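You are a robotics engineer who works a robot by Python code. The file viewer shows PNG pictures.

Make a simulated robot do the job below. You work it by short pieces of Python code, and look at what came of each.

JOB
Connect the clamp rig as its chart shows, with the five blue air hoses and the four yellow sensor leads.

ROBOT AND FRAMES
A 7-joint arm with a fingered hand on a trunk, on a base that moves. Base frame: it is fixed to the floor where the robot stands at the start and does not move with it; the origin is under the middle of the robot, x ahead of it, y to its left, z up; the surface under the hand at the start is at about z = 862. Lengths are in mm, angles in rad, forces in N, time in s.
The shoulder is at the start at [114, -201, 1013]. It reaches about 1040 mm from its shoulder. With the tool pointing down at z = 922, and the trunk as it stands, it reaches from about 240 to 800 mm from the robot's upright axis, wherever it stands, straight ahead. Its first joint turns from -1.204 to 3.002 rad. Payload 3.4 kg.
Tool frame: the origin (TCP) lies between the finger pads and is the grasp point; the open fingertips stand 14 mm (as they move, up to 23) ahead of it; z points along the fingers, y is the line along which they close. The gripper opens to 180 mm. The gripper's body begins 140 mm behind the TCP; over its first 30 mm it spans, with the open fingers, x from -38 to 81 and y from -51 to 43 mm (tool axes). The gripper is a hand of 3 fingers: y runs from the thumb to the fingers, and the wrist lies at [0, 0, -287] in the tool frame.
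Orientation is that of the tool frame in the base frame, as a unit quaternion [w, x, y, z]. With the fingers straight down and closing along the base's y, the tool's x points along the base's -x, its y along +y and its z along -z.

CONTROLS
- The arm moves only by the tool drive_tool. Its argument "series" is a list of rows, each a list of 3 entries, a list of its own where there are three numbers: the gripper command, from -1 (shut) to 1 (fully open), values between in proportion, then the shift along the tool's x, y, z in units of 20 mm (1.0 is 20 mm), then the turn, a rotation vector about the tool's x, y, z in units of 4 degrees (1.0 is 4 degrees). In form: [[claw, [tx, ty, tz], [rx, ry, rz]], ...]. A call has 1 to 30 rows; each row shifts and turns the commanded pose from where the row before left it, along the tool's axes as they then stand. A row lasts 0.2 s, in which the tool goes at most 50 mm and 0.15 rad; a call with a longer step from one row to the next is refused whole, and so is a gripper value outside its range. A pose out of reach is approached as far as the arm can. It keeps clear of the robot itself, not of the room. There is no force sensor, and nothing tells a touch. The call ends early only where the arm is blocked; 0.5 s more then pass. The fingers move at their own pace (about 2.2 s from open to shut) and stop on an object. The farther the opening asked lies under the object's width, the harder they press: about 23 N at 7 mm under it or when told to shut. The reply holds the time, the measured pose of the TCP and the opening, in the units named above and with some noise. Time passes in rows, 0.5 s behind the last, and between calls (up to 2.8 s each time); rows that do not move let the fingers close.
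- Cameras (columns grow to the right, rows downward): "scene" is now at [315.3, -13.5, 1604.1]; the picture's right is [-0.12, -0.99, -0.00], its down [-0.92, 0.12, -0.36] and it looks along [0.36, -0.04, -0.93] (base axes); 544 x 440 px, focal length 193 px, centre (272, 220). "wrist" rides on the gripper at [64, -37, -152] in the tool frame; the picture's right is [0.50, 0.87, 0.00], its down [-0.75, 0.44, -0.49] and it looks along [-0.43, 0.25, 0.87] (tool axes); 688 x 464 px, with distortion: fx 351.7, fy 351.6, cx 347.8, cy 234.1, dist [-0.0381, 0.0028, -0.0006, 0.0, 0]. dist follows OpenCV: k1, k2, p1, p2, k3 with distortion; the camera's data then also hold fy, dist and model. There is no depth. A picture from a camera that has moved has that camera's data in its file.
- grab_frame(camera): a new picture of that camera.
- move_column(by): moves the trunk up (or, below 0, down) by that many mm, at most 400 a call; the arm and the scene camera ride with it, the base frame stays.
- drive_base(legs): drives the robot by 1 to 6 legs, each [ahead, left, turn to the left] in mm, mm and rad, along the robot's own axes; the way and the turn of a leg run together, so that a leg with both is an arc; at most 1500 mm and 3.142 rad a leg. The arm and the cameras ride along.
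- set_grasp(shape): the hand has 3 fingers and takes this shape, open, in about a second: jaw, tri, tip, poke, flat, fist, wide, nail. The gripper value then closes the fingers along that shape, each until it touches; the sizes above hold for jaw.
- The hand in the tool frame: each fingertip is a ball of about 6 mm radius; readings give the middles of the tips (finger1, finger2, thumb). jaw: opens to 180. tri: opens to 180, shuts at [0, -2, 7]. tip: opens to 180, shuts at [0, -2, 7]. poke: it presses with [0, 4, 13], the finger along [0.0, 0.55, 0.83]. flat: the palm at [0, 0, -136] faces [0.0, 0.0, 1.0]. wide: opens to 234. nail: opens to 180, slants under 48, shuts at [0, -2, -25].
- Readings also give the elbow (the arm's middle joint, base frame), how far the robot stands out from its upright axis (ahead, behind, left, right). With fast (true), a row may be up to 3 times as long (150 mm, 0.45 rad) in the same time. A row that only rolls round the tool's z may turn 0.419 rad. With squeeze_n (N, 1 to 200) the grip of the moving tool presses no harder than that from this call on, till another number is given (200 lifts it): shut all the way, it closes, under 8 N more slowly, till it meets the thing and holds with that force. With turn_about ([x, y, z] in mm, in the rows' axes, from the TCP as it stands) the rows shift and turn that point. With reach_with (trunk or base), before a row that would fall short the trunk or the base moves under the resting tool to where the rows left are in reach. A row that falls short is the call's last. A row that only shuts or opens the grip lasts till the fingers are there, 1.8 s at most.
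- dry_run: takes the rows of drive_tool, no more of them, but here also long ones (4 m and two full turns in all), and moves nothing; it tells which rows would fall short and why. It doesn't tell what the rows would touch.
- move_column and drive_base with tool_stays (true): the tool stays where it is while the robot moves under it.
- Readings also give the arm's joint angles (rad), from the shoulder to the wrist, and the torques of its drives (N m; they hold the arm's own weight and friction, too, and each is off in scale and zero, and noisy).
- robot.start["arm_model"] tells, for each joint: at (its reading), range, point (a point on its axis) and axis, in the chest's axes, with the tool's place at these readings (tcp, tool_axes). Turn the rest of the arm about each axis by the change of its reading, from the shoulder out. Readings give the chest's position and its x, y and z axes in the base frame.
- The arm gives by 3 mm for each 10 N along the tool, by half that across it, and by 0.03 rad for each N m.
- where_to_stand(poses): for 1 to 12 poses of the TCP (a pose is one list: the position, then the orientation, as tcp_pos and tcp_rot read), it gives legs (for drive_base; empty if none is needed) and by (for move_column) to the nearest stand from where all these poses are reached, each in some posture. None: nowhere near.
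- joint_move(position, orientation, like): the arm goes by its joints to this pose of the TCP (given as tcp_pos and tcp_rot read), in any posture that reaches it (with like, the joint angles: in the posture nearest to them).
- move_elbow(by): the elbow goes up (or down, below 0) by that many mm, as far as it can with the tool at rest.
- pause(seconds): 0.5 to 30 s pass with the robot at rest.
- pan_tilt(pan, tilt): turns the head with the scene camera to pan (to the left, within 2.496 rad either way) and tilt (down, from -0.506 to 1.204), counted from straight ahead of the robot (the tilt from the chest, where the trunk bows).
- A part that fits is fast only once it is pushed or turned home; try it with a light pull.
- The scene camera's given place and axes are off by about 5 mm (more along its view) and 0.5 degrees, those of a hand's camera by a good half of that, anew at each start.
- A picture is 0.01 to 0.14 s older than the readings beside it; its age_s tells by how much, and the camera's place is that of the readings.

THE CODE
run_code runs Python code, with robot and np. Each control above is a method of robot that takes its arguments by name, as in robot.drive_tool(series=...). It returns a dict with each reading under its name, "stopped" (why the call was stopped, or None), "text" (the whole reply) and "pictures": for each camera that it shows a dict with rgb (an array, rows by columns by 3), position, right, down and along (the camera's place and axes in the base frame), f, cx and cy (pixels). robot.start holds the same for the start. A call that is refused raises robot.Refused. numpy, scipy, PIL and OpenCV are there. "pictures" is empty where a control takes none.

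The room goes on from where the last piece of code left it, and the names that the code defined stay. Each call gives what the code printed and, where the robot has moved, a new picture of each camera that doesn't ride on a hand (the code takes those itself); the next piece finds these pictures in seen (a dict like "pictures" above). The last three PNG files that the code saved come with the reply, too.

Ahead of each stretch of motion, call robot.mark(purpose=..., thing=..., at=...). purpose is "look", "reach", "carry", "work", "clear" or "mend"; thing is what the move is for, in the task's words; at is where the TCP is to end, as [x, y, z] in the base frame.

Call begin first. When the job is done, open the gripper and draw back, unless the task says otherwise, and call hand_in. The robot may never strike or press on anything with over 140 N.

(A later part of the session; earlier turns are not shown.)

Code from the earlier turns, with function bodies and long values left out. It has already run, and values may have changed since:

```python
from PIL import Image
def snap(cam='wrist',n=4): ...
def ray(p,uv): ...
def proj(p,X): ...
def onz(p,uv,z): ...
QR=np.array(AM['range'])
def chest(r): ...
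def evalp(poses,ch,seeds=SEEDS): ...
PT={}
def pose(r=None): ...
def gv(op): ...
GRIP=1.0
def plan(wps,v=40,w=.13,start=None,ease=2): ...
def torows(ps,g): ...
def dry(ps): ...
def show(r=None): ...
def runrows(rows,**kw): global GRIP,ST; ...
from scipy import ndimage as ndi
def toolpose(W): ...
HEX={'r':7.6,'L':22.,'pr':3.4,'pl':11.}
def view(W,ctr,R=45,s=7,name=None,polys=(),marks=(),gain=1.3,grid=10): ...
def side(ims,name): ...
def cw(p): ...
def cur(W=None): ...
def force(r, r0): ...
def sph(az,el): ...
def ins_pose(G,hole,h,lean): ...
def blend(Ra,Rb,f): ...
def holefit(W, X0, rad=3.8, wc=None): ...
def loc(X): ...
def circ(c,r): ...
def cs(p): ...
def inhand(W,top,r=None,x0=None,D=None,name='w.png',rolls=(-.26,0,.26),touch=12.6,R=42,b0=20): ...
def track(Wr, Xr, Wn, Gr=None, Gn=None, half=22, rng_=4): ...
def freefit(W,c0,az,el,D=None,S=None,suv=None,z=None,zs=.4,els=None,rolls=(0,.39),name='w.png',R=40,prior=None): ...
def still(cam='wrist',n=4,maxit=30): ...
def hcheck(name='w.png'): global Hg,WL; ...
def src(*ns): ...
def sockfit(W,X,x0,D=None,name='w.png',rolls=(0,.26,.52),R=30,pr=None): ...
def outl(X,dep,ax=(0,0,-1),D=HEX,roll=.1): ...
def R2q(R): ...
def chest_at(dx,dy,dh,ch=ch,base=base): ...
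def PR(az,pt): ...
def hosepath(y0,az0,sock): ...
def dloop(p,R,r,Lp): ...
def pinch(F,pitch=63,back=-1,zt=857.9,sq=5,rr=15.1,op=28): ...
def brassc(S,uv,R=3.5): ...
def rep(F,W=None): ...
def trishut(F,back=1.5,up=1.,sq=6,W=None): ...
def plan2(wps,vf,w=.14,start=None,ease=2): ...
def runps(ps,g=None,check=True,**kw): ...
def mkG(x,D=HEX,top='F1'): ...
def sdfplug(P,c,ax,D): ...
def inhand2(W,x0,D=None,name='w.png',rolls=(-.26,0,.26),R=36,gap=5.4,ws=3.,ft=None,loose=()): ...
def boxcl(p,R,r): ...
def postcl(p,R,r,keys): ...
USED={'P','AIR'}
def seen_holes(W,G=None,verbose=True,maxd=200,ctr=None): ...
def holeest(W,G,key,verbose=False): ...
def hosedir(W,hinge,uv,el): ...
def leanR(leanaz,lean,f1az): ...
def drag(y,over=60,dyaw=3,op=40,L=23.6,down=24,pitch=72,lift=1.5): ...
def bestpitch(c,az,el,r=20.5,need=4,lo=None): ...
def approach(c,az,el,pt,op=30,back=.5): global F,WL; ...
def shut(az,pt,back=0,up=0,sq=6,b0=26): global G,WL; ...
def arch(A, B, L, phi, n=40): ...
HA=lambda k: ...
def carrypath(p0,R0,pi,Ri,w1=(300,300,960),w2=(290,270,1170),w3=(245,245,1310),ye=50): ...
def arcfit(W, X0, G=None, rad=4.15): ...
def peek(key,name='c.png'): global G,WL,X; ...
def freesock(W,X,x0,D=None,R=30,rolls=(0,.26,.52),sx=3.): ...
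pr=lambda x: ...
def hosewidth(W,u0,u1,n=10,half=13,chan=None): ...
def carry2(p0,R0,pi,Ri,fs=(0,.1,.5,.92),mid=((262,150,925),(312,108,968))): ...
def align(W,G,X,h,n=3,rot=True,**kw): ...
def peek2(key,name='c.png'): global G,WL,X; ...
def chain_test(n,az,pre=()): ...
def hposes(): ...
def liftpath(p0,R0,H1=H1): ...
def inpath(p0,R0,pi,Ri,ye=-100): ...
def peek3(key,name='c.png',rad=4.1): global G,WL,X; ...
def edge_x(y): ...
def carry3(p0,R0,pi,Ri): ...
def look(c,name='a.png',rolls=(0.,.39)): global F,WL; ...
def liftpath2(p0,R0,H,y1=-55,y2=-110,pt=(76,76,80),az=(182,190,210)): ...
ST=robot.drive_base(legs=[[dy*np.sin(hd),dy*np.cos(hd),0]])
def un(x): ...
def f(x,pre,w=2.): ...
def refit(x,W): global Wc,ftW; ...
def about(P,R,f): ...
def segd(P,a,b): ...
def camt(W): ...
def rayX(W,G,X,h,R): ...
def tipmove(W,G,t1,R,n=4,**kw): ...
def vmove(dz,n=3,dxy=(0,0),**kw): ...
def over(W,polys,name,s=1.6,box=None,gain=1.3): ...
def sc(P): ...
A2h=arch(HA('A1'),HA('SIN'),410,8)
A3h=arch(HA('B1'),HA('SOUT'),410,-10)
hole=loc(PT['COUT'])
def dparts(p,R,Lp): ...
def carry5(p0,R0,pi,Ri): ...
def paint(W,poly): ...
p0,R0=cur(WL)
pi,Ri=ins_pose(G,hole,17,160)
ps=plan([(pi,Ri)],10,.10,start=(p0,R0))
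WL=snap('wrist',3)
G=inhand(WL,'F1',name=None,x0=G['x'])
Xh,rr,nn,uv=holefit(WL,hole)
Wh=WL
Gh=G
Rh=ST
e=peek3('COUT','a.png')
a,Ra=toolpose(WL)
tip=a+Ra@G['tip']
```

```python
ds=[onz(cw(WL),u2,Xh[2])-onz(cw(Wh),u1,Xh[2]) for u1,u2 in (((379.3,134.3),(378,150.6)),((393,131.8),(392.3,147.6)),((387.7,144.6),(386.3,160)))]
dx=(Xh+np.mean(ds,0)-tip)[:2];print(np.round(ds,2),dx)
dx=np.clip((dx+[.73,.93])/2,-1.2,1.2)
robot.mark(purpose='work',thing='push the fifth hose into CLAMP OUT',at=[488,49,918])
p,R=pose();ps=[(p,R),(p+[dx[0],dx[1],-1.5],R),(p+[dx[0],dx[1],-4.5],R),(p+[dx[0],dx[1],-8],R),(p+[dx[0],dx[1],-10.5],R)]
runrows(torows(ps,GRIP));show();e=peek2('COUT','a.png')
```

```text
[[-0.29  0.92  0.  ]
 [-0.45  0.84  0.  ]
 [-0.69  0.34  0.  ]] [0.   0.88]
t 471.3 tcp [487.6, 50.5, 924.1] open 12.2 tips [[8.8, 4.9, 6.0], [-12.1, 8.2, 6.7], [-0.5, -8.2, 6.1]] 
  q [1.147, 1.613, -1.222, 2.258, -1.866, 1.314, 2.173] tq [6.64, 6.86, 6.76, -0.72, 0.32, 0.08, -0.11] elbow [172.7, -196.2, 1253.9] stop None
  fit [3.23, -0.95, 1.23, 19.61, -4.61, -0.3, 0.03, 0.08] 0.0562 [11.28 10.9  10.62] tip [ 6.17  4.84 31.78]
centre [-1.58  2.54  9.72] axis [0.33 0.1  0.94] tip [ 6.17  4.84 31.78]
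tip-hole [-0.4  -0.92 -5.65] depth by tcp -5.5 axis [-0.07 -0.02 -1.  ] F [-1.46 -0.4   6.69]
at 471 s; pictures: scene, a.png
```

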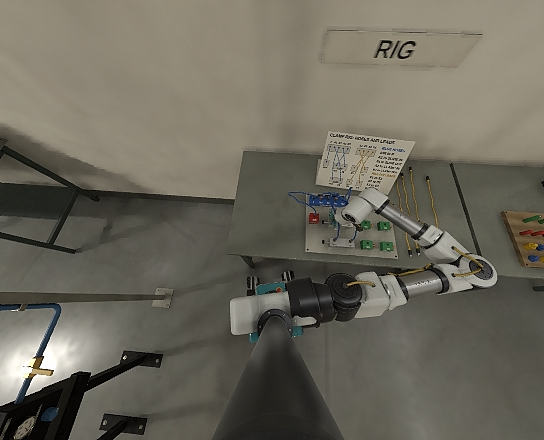

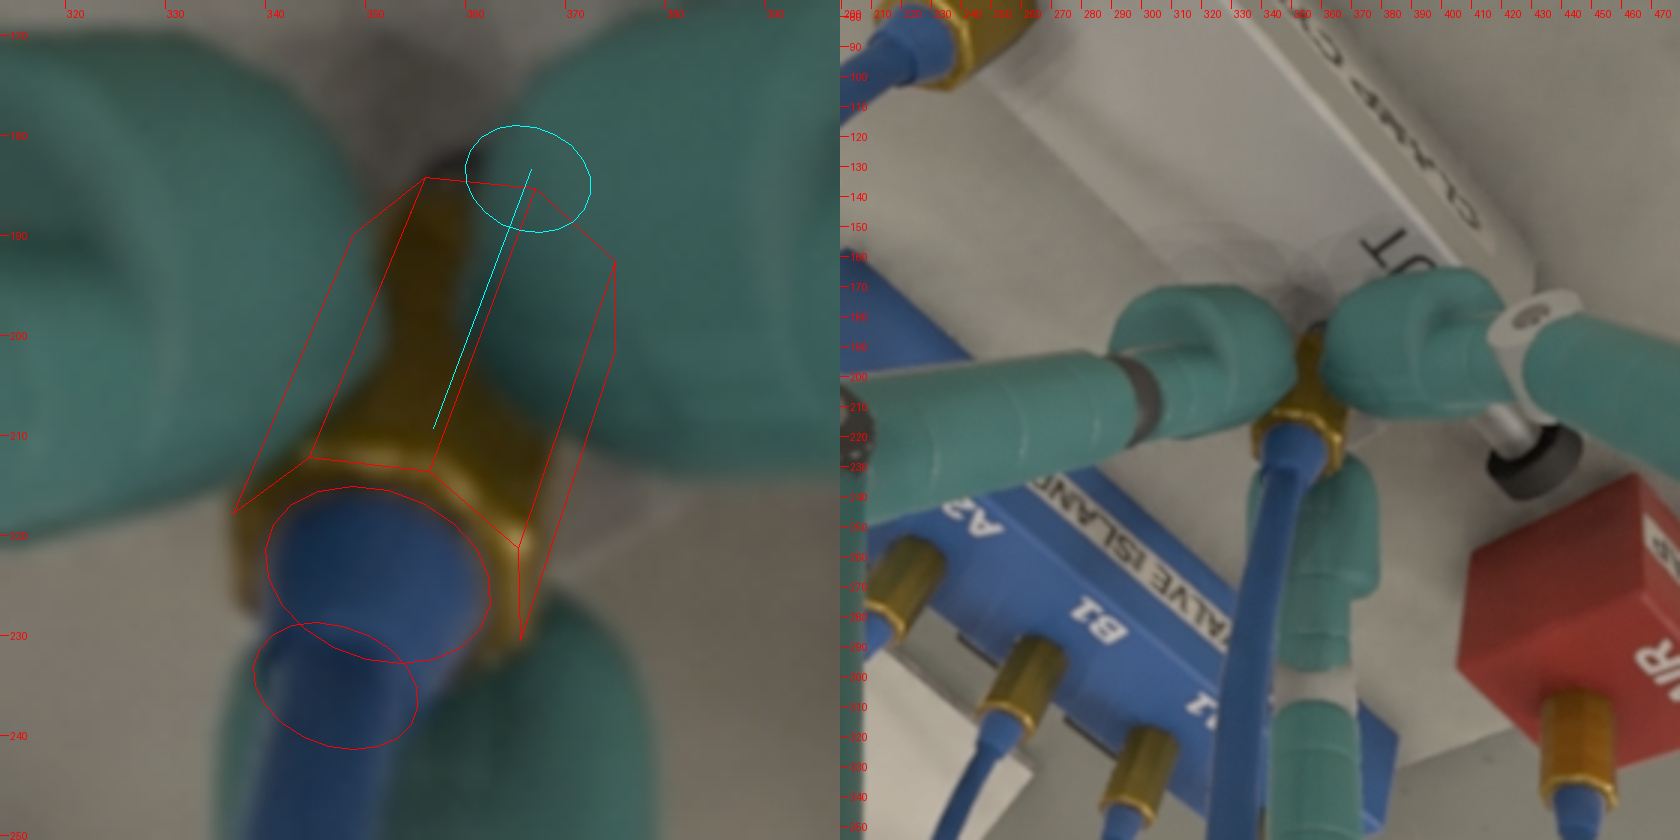

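```python
G=dict(Gh);vmove(-14,5,squeeze_n=18);e=peek2('COUT','a.png')
```

```text
t 472.5 tcp [486.0, 50.7, 915.4] open 13.3 tips [[7.7, 3.7, 5.3], [-12.1, 8.2, 6.7], [-0.4, -8.2, 4.9]] 
  q [1.129, 1.609, -1.236, 2.253, -1.887, 1.288, 2.176] tq [4.07, 7.24, 4.37, -1.47, -0.18, -0.01, -0.2] elbow [173.9, -195.8, 1254.8] stop None
  fit [2.62, -0.98, 1.66, 15.78, -2.83, -0.29, -0.06, 0.06] 0.0676 [10.82 10.68 10.75] tip [ 3.55  4.62 31.08]
centre [-2.56  2.43  8.5 ] axis [0.26 0.09 0.96] tip [ 3.55  4.62 31.08]
tip-hole [  1.98   0.59 -12.42] depth by tcp -12.8 axis [ 0.01 -0.01 -1.  ] F [-3.7  -0.04 15.07]
at 473 s; pictures: scene, a.png
```

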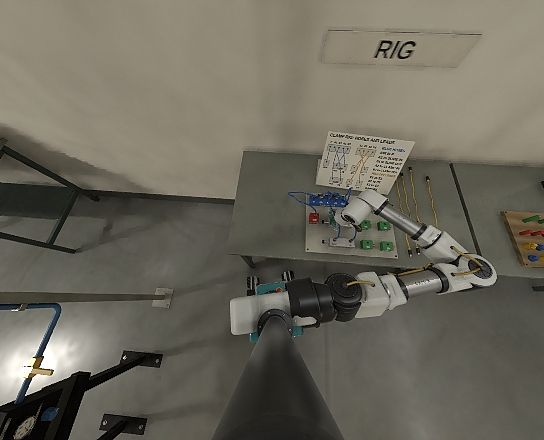

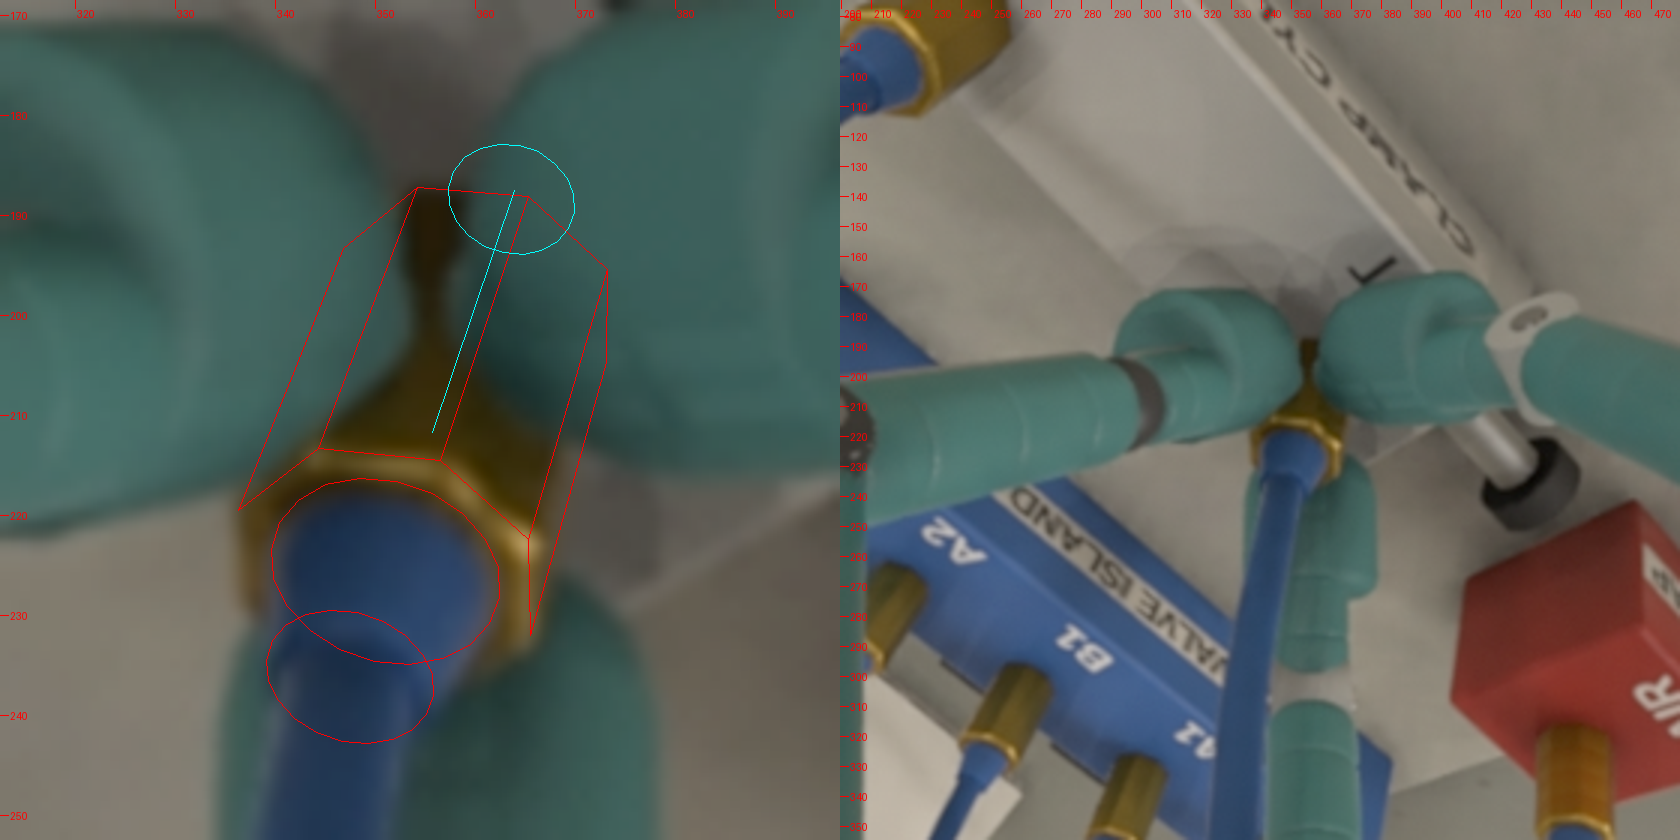

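```python
vmove(-2,2);print('F',force(ST,Rh))
vmove(13.5,4);e=peek2('COUT','a.png')
```

```text
t 473.2 tcp [485.0, 50.2, 913.9] open 13.5 tips [[7.1, 4.2, 5.1], [-12.7, 6.7, 7.1], [-0.4, -8.2, 4.9]] 
  q [1.126, 1.611, -1.237, 2.253, -1.888, 1.283, 2.178] tq [3.06, 5.73, 3.51, -0.56, -0.06, 0.0, -0.12] elbow [173.9, -195.8, 1254.8] stop None
F [-3.62 -1.17 17.87]
t 474.2 tcp [486.3, 50.8, 916.7] open 12.7 tips [[7.1, 3.9, 6.5], [-12.7, 8.2, 7.4], [-0.4, -8.2, 4.9]] 
  q [1.129, 1.609, -1.227, 2.253, -1.876, 1.302, 2.175] tq [12.91, 8.83, 12.42, -0.87, -0.14, -0.34, -0.13] elbow [175.0, -196.6, 1250.4] stop None
  fit [3.17, -0.96, 1.8, 15.08, -2.36, -0.27, -0.05, 0.1] 0.0692 [10.56 10.71 11.07] tip [ 2.85  4.9  32.32]
centre [-2.92  2.69  9.65] axis [0.25 0.09 0.96] tip [ 2.85  4.9  32.32]
tip-hole [  0.97   0.84 -13.78] depth by tcp -12.6 axis [ 0.01 -0.   -1.  ] F [-1.8   1.29 -9.45]
at 474 s; pictures: scene, a.png
```

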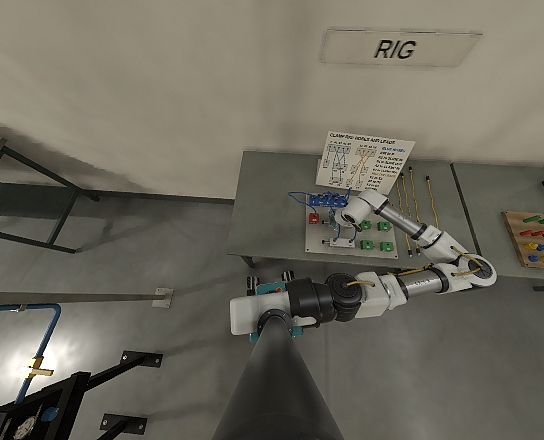

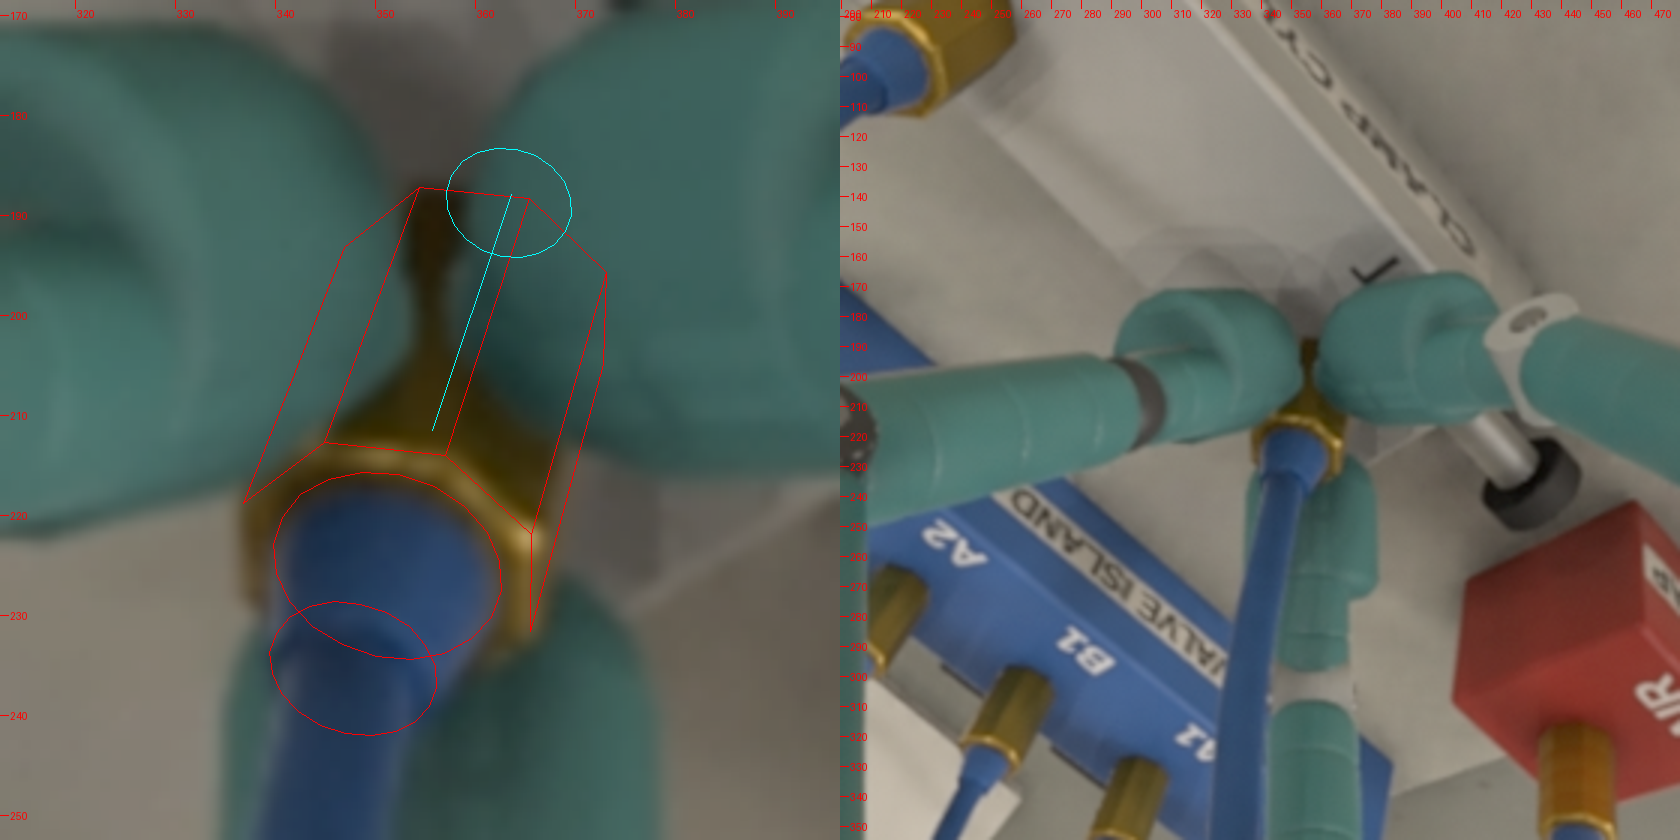

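```python
USED.append('COUT') if isinstance(USED,list) else USED.add('COUT')
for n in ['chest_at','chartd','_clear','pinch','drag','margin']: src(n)
S=snap('scene',6);view(cs(S),(560,-400,855),62,8,'a.png',gain=1.4)
print(ST['robot x, y, heading'],ST['chest position'])
```

```text
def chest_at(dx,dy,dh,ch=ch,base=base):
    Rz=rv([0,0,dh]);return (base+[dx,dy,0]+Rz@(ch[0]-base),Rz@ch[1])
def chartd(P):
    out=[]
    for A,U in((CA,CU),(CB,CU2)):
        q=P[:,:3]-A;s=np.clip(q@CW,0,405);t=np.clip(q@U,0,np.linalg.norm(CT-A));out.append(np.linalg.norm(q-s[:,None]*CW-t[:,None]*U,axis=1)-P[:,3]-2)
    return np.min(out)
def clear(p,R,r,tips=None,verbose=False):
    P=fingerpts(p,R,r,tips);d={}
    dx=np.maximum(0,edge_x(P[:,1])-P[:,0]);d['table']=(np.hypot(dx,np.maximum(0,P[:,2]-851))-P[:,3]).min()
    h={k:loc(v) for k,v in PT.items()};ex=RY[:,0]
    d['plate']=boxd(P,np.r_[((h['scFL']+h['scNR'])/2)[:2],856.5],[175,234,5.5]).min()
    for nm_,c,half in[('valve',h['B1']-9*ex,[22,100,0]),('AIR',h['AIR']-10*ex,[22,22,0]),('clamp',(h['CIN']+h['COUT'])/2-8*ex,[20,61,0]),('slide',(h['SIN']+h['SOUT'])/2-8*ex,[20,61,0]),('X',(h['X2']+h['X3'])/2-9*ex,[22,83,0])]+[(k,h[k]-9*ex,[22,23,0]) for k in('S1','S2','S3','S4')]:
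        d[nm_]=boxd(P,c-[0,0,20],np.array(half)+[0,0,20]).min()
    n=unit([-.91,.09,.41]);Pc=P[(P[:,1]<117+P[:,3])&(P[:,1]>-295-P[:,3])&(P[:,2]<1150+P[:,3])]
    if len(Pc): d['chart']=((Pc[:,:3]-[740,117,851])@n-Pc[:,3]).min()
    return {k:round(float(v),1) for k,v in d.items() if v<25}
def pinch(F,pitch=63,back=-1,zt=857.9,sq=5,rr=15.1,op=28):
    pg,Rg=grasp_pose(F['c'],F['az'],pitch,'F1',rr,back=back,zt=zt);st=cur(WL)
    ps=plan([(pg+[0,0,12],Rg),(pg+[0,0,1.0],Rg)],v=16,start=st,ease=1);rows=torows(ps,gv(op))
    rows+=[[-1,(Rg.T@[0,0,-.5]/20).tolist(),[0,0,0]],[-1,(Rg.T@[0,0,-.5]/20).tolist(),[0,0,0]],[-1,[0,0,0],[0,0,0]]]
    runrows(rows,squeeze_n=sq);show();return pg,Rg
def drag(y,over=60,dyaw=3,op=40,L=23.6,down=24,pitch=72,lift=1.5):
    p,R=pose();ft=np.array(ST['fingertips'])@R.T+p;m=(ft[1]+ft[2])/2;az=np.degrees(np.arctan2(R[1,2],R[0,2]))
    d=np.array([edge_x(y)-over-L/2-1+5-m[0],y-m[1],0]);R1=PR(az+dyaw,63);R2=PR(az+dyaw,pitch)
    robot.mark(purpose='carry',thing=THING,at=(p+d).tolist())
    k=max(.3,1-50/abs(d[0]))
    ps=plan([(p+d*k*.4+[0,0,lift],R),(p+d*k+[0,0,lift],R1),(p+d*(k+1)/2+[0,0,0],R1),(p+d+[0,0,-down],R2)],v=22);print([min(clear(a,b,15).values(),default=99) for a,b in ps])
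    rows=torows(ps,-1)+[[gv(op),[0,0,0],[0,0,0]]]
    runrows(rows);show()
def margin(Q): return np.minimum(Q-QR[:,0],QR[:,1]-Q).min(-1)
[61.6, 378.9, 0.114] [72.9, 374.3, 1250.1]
at 474 s; pictures: a.png
```

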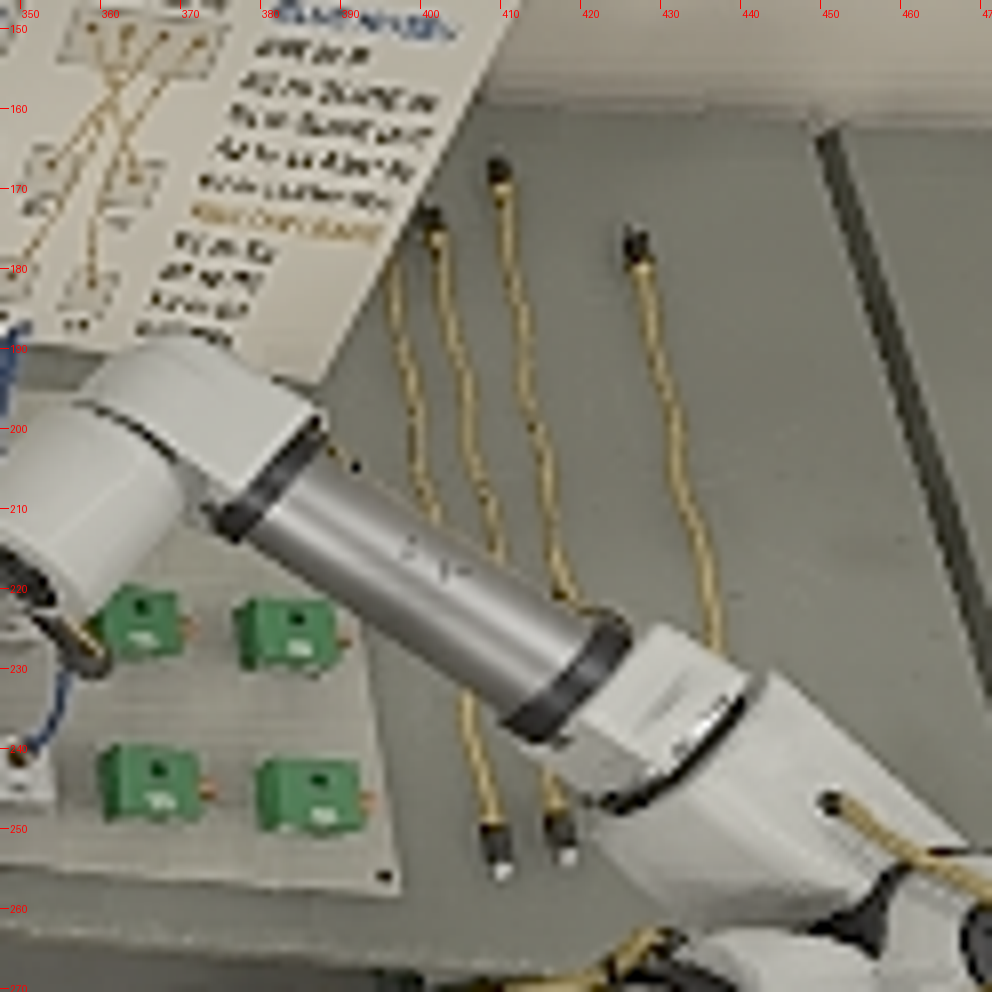

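```python
ch0=chest(ST);b0=np.r_[ST['robot x, y, heading'][:2],0]
for u in [(409.3,252.5),(417.3,249.8),(401,173.5),(409.8,167.8),(427,177.5)]: print(onz(cs(S),u,859))
NEAR=[(324,-334),(330,-376),(375,-414),(303,-506)];FAR=[(790,-374),(797,-413),(840,-465),(775,-545)]
def tab(bx,by,hd,dz=0):
    ch_=chest_at(bx-b0[0],by-b0[1],hd-.114,ch=ch0,base=b0);ch_=(ch_[0]+[0,0,dz],ch_[1]);out=[]
    for pt in (50,62): out.append(evalp([(np.array([x+25,y,862.]),PR(175,pt)) for x,y in NEAR],ch_)[0].round(2).tolist())
    out.append(evalp([(np.array([x-25,y,862.]),PR(-5,55)) for x,y in FAR],ch_)[0].round(2).tolist())
    o2=[]
    for k in('X1','X4','S1','S2','S3','S4'):
        s_=evalp([(loc(PT[k])+[0,0,45],leanR(az,22,az)) for az in range(0,360,45)],ch_)[0];o2.append(k+':'+''.join('-' if v<0 else str(min(9,int(v*10))) for v in s_))
    print(bx,by,hd,out,o2)
for by in (100,0,-100,-200,-300): tab(15+.091*by+10,by,.1)
```

```text
[ 318.78 -328.2   859.  ]
[ 332.19 -373.05  859.  ]
[ 800.   -408.29  859.  ]
[ 840.12 -472.24  859.  ]
[ 768.46 -555.4   859.  ]
34.1 100 0.1 [[0.26, 0.25, 0.11, 0.27], [0.55, 0.58, 0.39, 0.19], [0.11, 0.05, -0.07, 0.51]] ['X1:0-002421', 'X4:11025742', 'S1:10001353', 'S2:32202465', 'S3:210--024', 'S4:431--134']
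25.0 0 0.1 [[0.17, 0.19, 0.11, 0.31], [0.35, 0.4, 0.32, 0.25], [0.11, 0.09, -0.1, 0.89]] ['X1:----1210', 'X4:0-003431', 'S1:0---1331', 'S2:10001353', 'S3:0-----12', 'S4:210--024']
15.9 -100 0.1 [[0.07, 0.1, 0.06, 0.25], [0.19, 0.24, 0.22, 0.51], [0.01, 0.03, -0.05, 0.11]] ['X1:-----00-', 'X4:----1210', 'S1:-----010', 'S2:0---1331', 'S3:-----010', 'S4:0-----12']
6.800000000000001 -200 0.1 [[-0.05, 0.0, -0.02, 0.15], [0.05, 0.1, 0.1, 0.31], [-0.16, -0.09, -0.15, 0.07]] ['X1:--------', 'X4:-----00-', 'S1:--------', 'S2:-----010', 'S3:--------', 'S4:-----010']
-2.3000000000000007 -300 0.1 [[-0.29, -0.2, -0.19, 0.04], [-0.18, -0.07, -0.03, 0.16], [-0.45, -0.36, -0.37, -0.02]] ['X1:--------', 'X4:--------', 'S1:--------', 'S2:--------', 'S3:--------', 'S4:--------']
at 474 s; pictures: none, as the robot has not moved
```

```python
for by in (120,180,240):
    for dz in (0,-80): print(dz,end=' ');tab(27+.091*by,by,.11,dz)
ch_=chest_at(27+.091*150-b0[0],150-b0[1],0,ch=ch0,base=b0)
for pt in (45,55,65,75):
    s_,q_,e_=evalp([(np.array([x-25,y,862.]),PR(-5,pt)) for x,y in FAR],ch_);print(pt,s_.round(2));print(q_.round(2),e_.round())
print(QR)
```

```text
0 37.92 120 0.11 [[0.29, 0.28, 0.13, 0.28], [0.65, 0.64, 0.42, 0.17], [0.12, 0.92, -0.09, 0.43]] ['X1:00003431', 'X4:11026742', 'S1:211-1353', 'S2:33322455', 'S3:321--024', 'S4:531--133']
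-80 37.92 120 0.11 [[0.44, 0.44, 0.37, 0.45], [0.53, 0.53, 0.53, 0.03], [0.34, 0.29, 0.07, 0.52]] ['X1:00014531', 'X4:12-46852', 'S1:211-1354', 'S2:33222465', 'S3:321--023', 'S4:431--121']
0 43.379999999999995 180 0.11 [[0.32, 0.28, 0.12, 0.12], [0.23, 0.23, 0.4, 0.24], [0.87, 0.71, 0.34, 0.13]] ['X1:00114741', 'X4:11-46942', 'S1:322-1364', 'S2:44123446', 'S3:431--034', 'S4:231-0221']
-80 43.379999999999995 180 0.11 [[0.46, 0.46, 0.32, 0.41], [0.0, -0.01, 0.53, 0.2], [0.32, 0.76, 0.03, 0.26]] ['X1:11025642', 'X4:22-56763', 'S1:32301365', 'S2:44023335', 'S3:431--034', 'S4:430-0210']
0 48.84 240 0.11 [[0.31, 0.22, 0.11, -0.19], [0.19, 0.21, 0.31, 0.46], [0.64, 0.46, -0.03, -0.17]] ['X1:11026742', 'X4:12067741', 'S1:33222456', 'S2:55034436', 'S3:531--232', 'S4:00-01321']
-80 48.84 240 0.11 [[0.47, 0.45, 0.21, 0.22], [-0.03, 0.11, 0.5, 0.48], [0.71, 0.55, -0.27, -0.09]] ['X1:12-46852', 'X4:22065563', 'S1:33122435', 'S2:44-23325', 'S3:531--221', 'S4:---0120-']
45 [0.86 0.85 0.5  0.25]
[[ 0.39  1.2  -0.38  1.3  -2.    0.69 -1.97]
 [ 0.41  1.18 -0.38  1.17 -1.88  0.67 -2.15]
 [ 0.68  1.07 -0.52  0.8  -1.7   0.69 -2.5 ]
 [ 0.43  1.12 -0.2   0.77 -1.57  0.75 -2.75]] [[ 211. -390. 1116.]
 [ 216. -387. 1113.]
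 [ 269. -360. 1108.]
 [ 225. -378. 1100.]]
55 [ 0.95  0.82 -0.18  0.3 ]
[[ 0.67  1.19 -0.62  1.18 -1.91  0.89 -2.03]
 [ 0.7   1.17 -0.61  1.04 -1.84  0.88 -2.18]
 [-1.15  2.4  -0.25  1.06  1.07  0.4   2.68]
 [ 0.74  1.11 -0.44  0.61 -1.69  0.93 -2.7 ]] [[ 246. -382. 1133.]
 [ 253. -379. 1132.]
 [ 387. -283. 1325.]
 [ 269. -368. 1128.]]
65 [ 0.06  0.02 -0.36  0.21]
[[-1.09  2.19  0.16  1.1  -0.53  0.46 -2.39]
 [-1.12  2.55 -0.43  1.24  0.96  0.45  2.89]
 [ 1.18  0.81 -0.29  0.23 -2.32  1.11  3.  ]
 [ 1.13  1.   -0.7   0.26 -1.8   1.09 -2.8 ]] [[ 344. -331. 1318.]
 [ 410. -241. 1348.]
 [ 379. -291. 1166.]
 [ 337. -334. 1166.]]
75 [-0.07 -0.21 -0.25 -0.2 ]
[[-1.15  2.33  0.1   0.9  -0.31  0.72 -2.48]
 [-1.15  2.34  0.01  0.77 -0.1   0.78 -2.63]
 [-1.15  2.26  0.09  0.7  -0.16  0.88 -2.72]
 [-1.15  2.15  0.    0.67 -0.08  0.91 -2.9 ]] [[ 378. -296. 1319.]
 [ 380. -294. 1320.]
 [ 363. -315. 1312.]
 [ 331. -346. 1298.]]
[[-1.15  2.97]
 [-0.4   2.57]
 [-2.57  2.57]
 [ 0.03  2.51]
 [-2.86  2.86]
 [-2.01  2.01]
 [-3.    3.  ]]
at 474 s; pictures: none, as the robot has not moved
```

```python
p0,R0=cur(WL);pe=np.array([385,-40,1140.]);Re=PR(175,75)
robot.mark(purpose='clear',thing='fifth blue hose at CLAMP OUT',at=pe.tolist())
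runrows([[gv(26),(R0.T@np.array([0,0,-4.])/20).tolist(),[0,0,0]],[gv(26),[0,0,0],[0,0,0]]],squeeze_n=6);show()
p0,R0=cur();zt_=-R0[:,2]
wps=[(p0+zt_*30+[-1,0,0],R0),(p0+zt_*80+[-14,0,0],R0),((420,45,1065),blend(R0,Re,.2)),((390,15,1125),blend(R0,Re,.55)),(pe,Re)]
ps=plan2(wps,lambda p,f:np.interp(np.linalg.norm(p-p0),[0,100],[12,34]),w=.13,start=(p0,R0))
for pp,RR in ps[::2]: print(pp.round(),'h2',dparts(pp,RR,A2h),'h3',dparts(pp,RR,A3h))
print(dry(ps)[:30])
```

```text
t 475.2 tcp [487.2, 50.3, 915.6] open 27.3 tips [[18.0, 10.1, 7.0], [-16.6, 9.8, 7.0], [-0.4, -20.1, 7.1]] 
  q [1.127, 1.607, -1.227, 2.253, -1.883, 1.299, 2.178] tq [8.2, 9.22, 8.09, -0.01, 0.48, 0.1, -0.12] elbow [177.2, -195.1, 1252.6] stop None
[488.  50. 916.] h2 [60, 48, -2, 8, 27] h3 [-3, 6, 55, -17, 57]
[484.  51. 928.] h2 [62, 49, -5, 15, 38] h3 [-5, -5, 53, -10, 63]
[470.  52. 961.] h2 [67, 55, -11, 42, 71] h3 [-7, -9, 59, 18, 85]
[ 445.   51. 1009.] h2 [55, 55, 5, 89, 122] h3 [5, -11, 44, 69, 129]
[ 418.   41. 1068.] h2 [51, 48, 37, 144, 183] h3 [36, 25, 44, 132, 191]
[ 394.   10. 1118.] h2 [87, 77, 78, 188, 237] h3 [99, 84, 100, 188, 252]
[ 386.  -31. 1137.] h2 [113, 97, 105, 201, 261] h3 [145, 126, 145, 214, 287]
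every row is in reach
fingerti
at 475 s; pictures: scene
```

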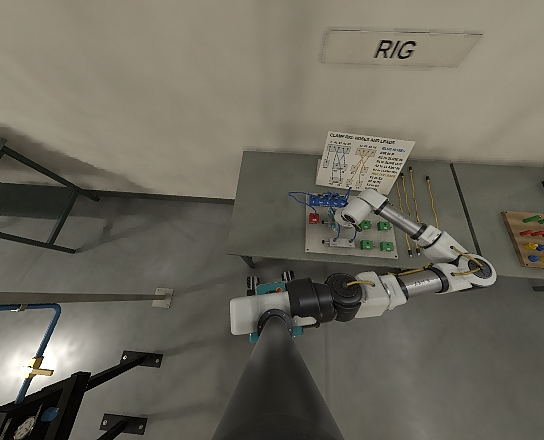

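```python
WL=snap('wrist',3);S=snap('scene',4)
Image.fromarray(cw(WL)['rgb']).resize((1032,696),Image.BICUBIC).save('a.png');view(cs(S),(480,20,950),40,11,'b.png',gain=1.4)
```

```text
at 475 s; pictures: a.png, b.png
```

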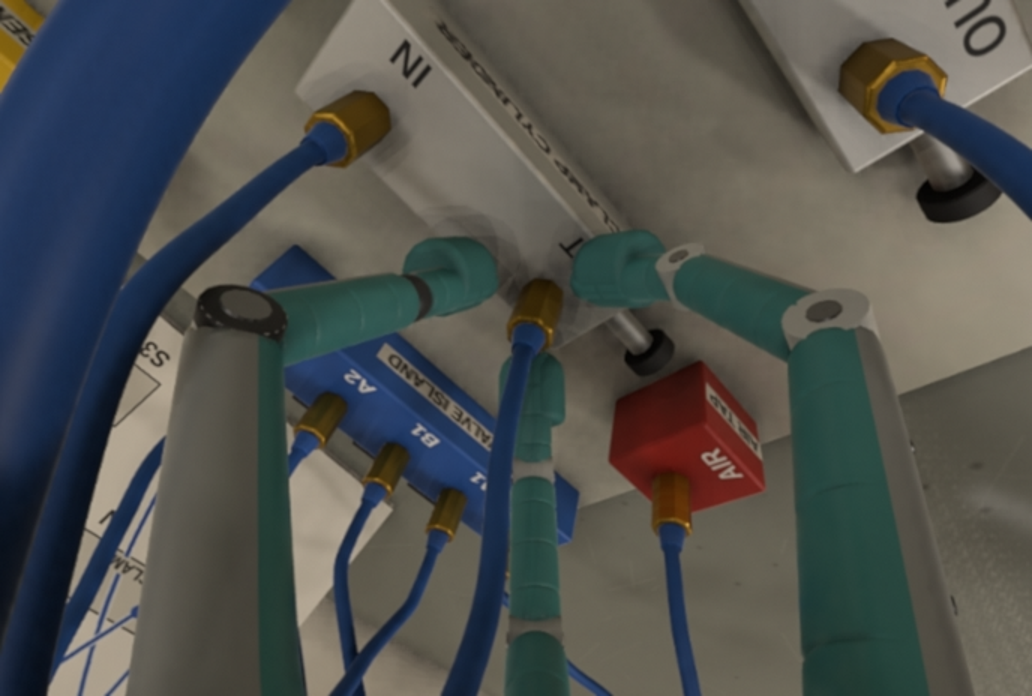

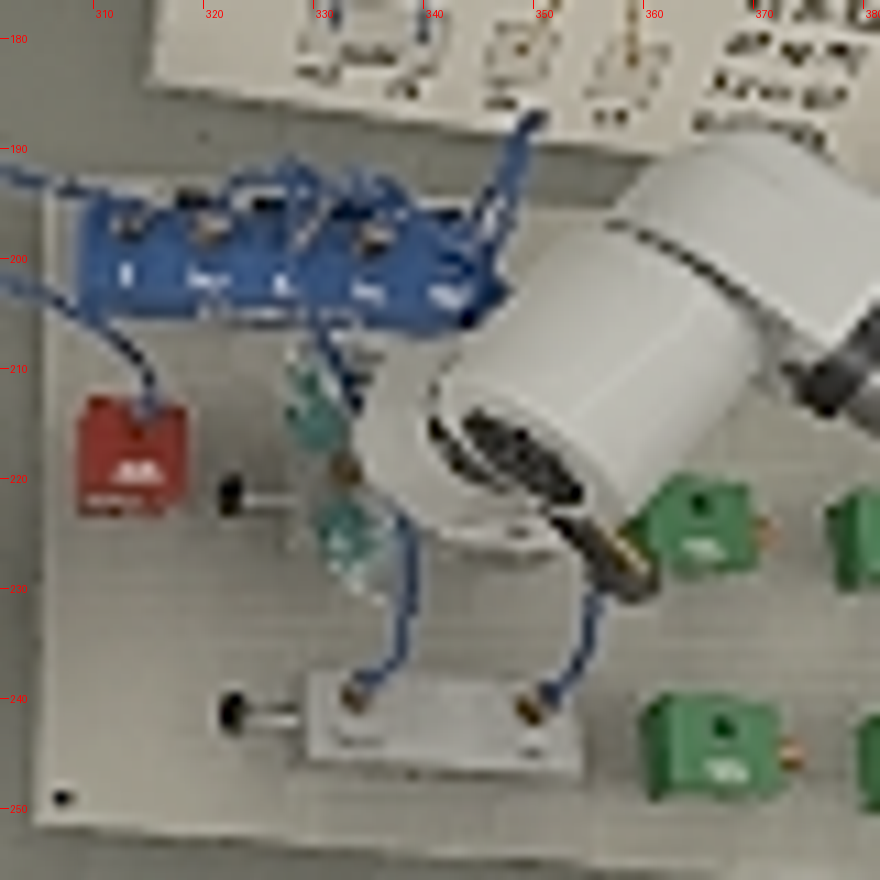

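```python
runps(ps,check=False)
WL=snap('wrist',2);S=snap('scene',3)
Image.fromarray(cw(WL)['rgb']).resize((1032,696),Image.BICUBIC).save('a.png');view(cs(S),(480,20,950),45,10,'b.png',gain=1.4)
```

```text
t 478.8 tcp [382.4, -39.6, 1140.7] open 26.2 tips [[16.8, 8.3, 7.3], [-16.6, 9.8, 7.0], [-0.4, -20.1, 7.1]] 
  q [0.557, 1.798, -0.251, 1.871, -1.175, 2.012, 1.529] tq [7.94, 17.37, 9.07, -2.7, 0.68, 0.43, -0.11] elbow [142.8, -191.2, 1334.4] stop None
  rows 13 err [-2.6  0.4  0.7] [0.19 0.1  0.02]
at 479 s; pictures: scene, a.png, b.png
```

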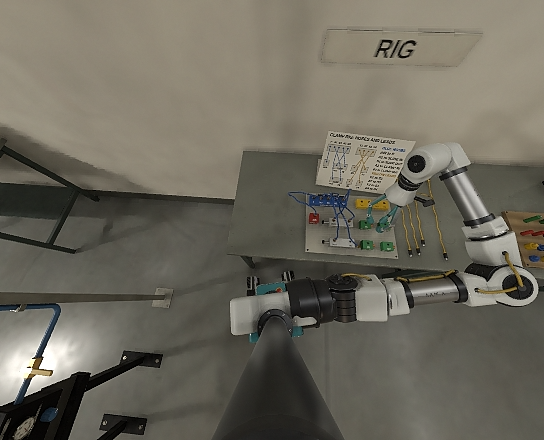

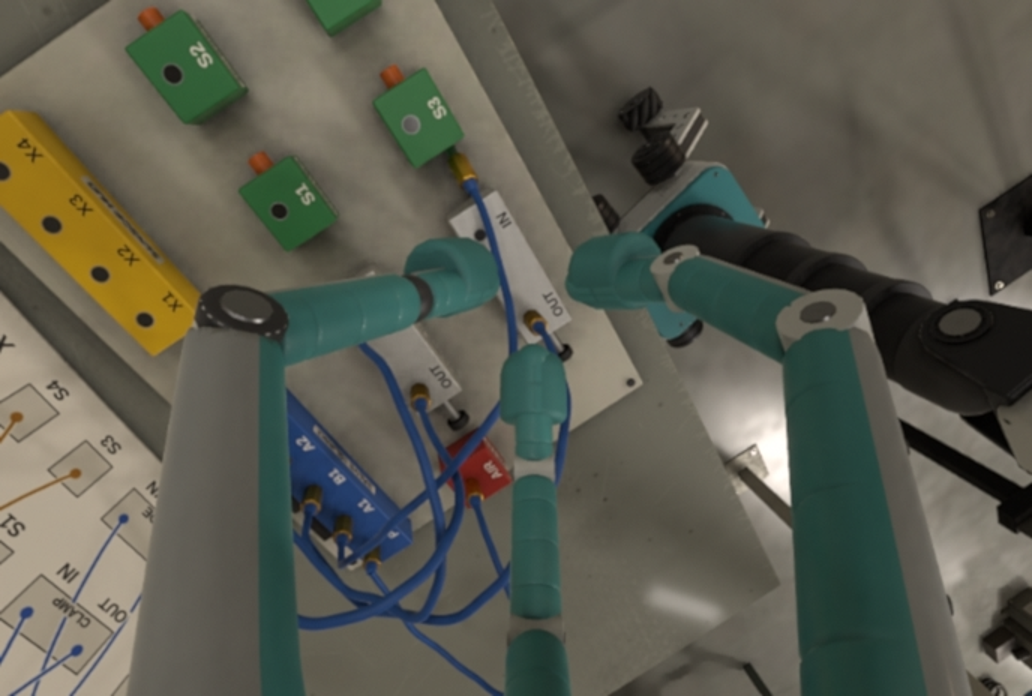

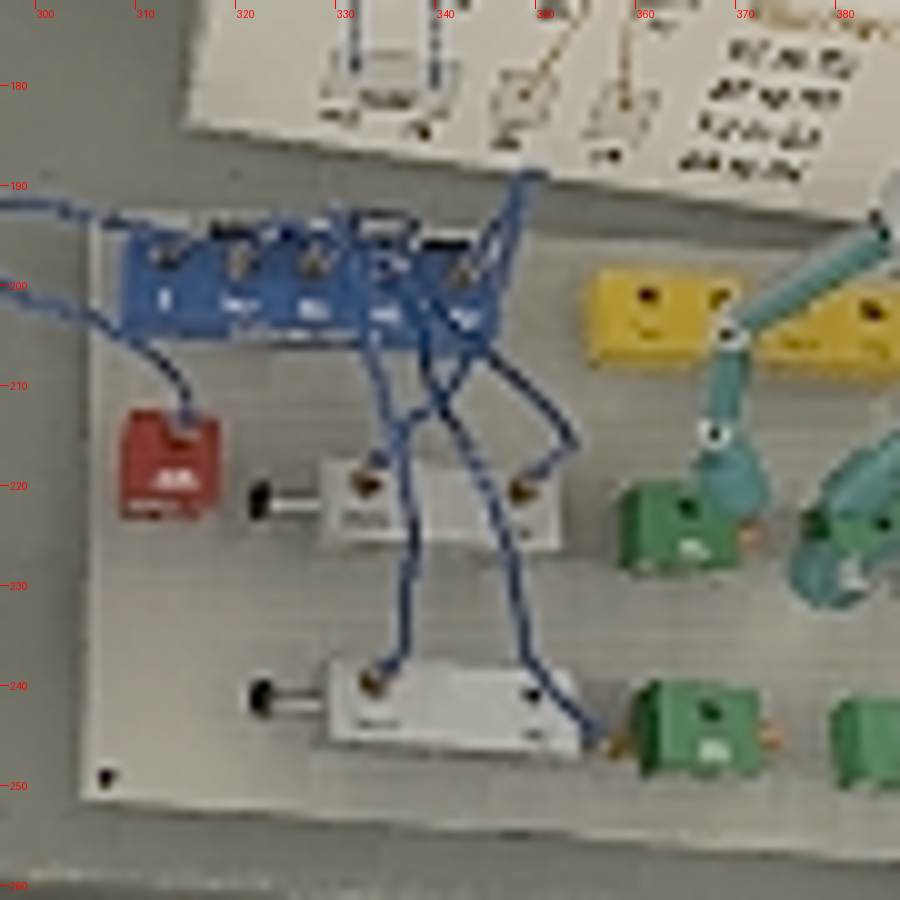

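```python
USED.remove('SIN')
WL=still(maxit=10);S=snap('scene',8)
o,d=ray(cw(WL),(306,109));uv=brassc(S,(358.3,246.2),2.5);o2,d2=ray(cs(S),uv);t=np.linalg.lstsq(np.c_[d,-d2],o2-o,rcond=None)[0];print(uv,o+t[0]*d,o2+t[1]*d2)
F=freefit(WL,o+t[0]*d,240,-30,name=None,S=S,suv=uv,R=26);tip=F['c']+F['ax']*(HEX['L']/2+HEX['pl']);hin=F['c']-F['ax']*(HEX['L']/2+HEX['bl'])
print(F['c'],F['az'],F['el'],'tip',tip,'hinge',hin)
side([F['im'],view(cw(WL),(320,140),70,5.7,None,gain=1.5)],'a.png')
pl=[np.array([loc(PT[k]),loc(PT[k])+[0,0,23.6]]) for k in ('P','A1','B1','A2','B2','AIR','SOUT','COUT','CIN')]
view(cw(WL),(270,330),110,5,'b.png',gain=1.6,polys=pl)
```

```text
[358.37 246.27] [353.7  -65.7  872.12] [352.25 -66.52 872.15]
  fit [354.48, -64.33, 875.06, 259.43, -8.84, 0.09, -0.01, -0.95] 0.0518
  fit [354.47, -64.33, 875.05, 259.38, -8.81, 0.87, 0.0, -0.92] 0.0516
[354.47 -64.33 875.05] 259.3845567609116 -8.809730075594683 tip [350.2  -87.15 871.46] hinge [358.09 -45.05 878.1 ]
at 479 s; pictures: a.png, b.png
```

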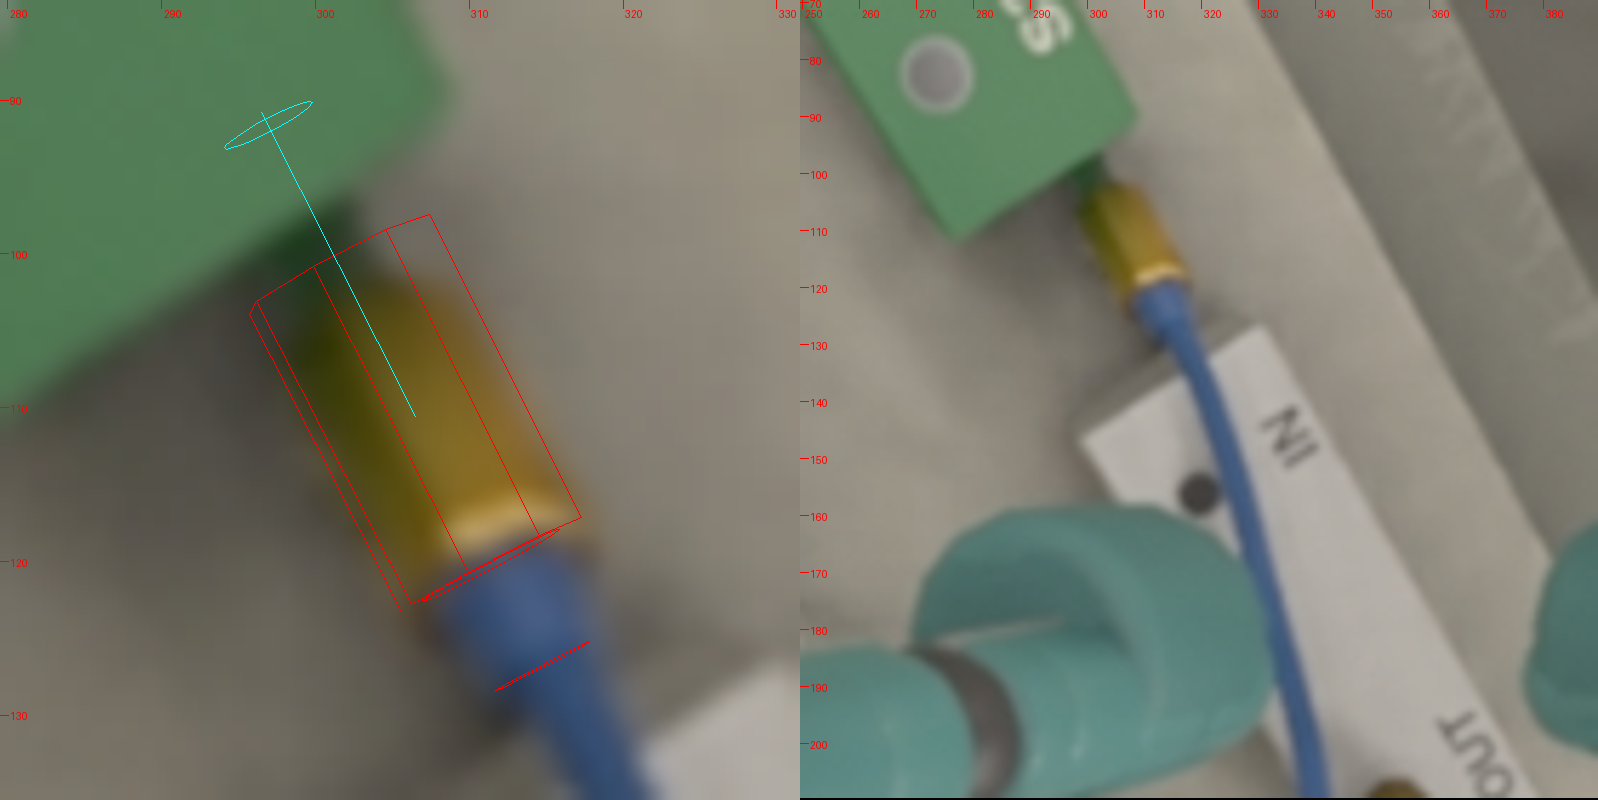

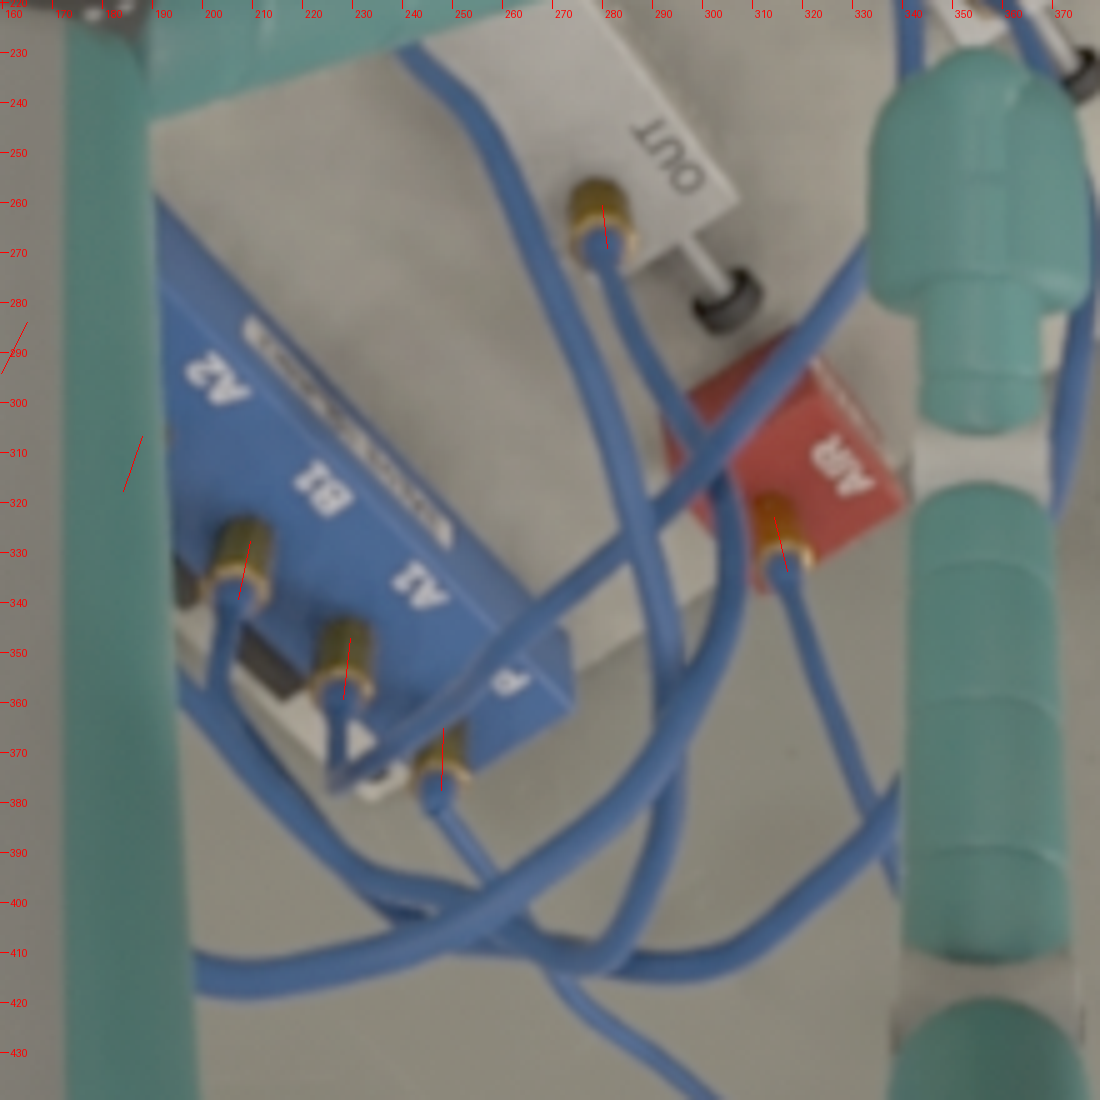

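```python
Wm=paint(WL,[(285,100),(296,103),(300,101.5),(305,100),(312,96),(315,80),(285,80)])
for el in (-30,-45):
    F=freefit(Wm,(354,-64,879),258,el,name=None,S=S,suv=uv,R=26,prior=lambda x:[(x[2]+sph(x[3],x[4])[2]*23.5-864.7)/.7*3]);tip=F['c']+F['ax']*(HEX['L']/2+HEX['pl']);hin=F['c']-F['ax']*(HEX['L']/2+HEX['bl'])
    print(F['c'],F['az'],F['el'],'tip',tip,'hinge',hin)
# hose course by stereo: wrist pixels against the scene's blue line
a_=S['rgb'].astype(float);bl=np.clip(a_[...,2]-a_[...,0],0,60)
for u in [(316.5,131),(320,139),(324,148),(328,160),(332,175),(336,192),(339,210),(341,228)]:
    o,d=ray(cw(WL),u);zs=np.arange(880,1040,1.);P=o+d*((zs-o[2])/d[2])[:,None];v=ndi.map_coordinates(bl,proj(cs(S),P).T[::-1],order=1);pk=[i for i in range(1,len(v)-1) if v[i]>=v[i-1] and v[i]>v[i+1] and v[i]>12]
    print(u,[P[i].round().tolist() for i in pk][:3])
side([F['im'],view(cs(S),F['c'],20,20,None,gain=1.4,polys=[np.array([hin,tip])])],'a.png')
```

```text
fit [355.0, -61.91, 876.11, 257.94, -28.85, 0.08, -0.2, 0.07] 0.0411
  fit [354.99, -61.91, 876.1, 257.99, -28.82, 0.86, -0.22, 0.06] 0.0412
[355.   -61.91 876.11] 257.94482908032495 -28.850156195352845 tip [350.7  -82.03 864.77] hinge [358.63 -44.9  885.69]
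  fit [355.0, -61.89, 876.14, 257.91, -28.94, 0.08, -0.18, 0.06] 0.0414
  fit [354.98, -61.93, 876.05, 258.08, -28.67, 0.86, -0.12, 0.02] 0.0409
[354.98 -61.93 876.05] 258.0809488557123 -28.673044913866644 tip [350.72 -82.1  864.78] hinge [358.57 -44.88 885.58]
(316.5, 131) [[360.0, -43.0, 893.0]]
(320, 139) []
(324, 148) [[366.0, -26.0, 911.0]]
(328, 160) [[370.0, -16.0, 923.0]]
(332, 175) [[377.0, -4.0, 936.0]]
(336, 192) [[385.0, 6.0, 956.0]]
(339, 210) [[395.0, 49.0, 892.0]]
(341, 228) [[401.0, 23.0, 997.0]]
at 479 s; pictures: a.png
```

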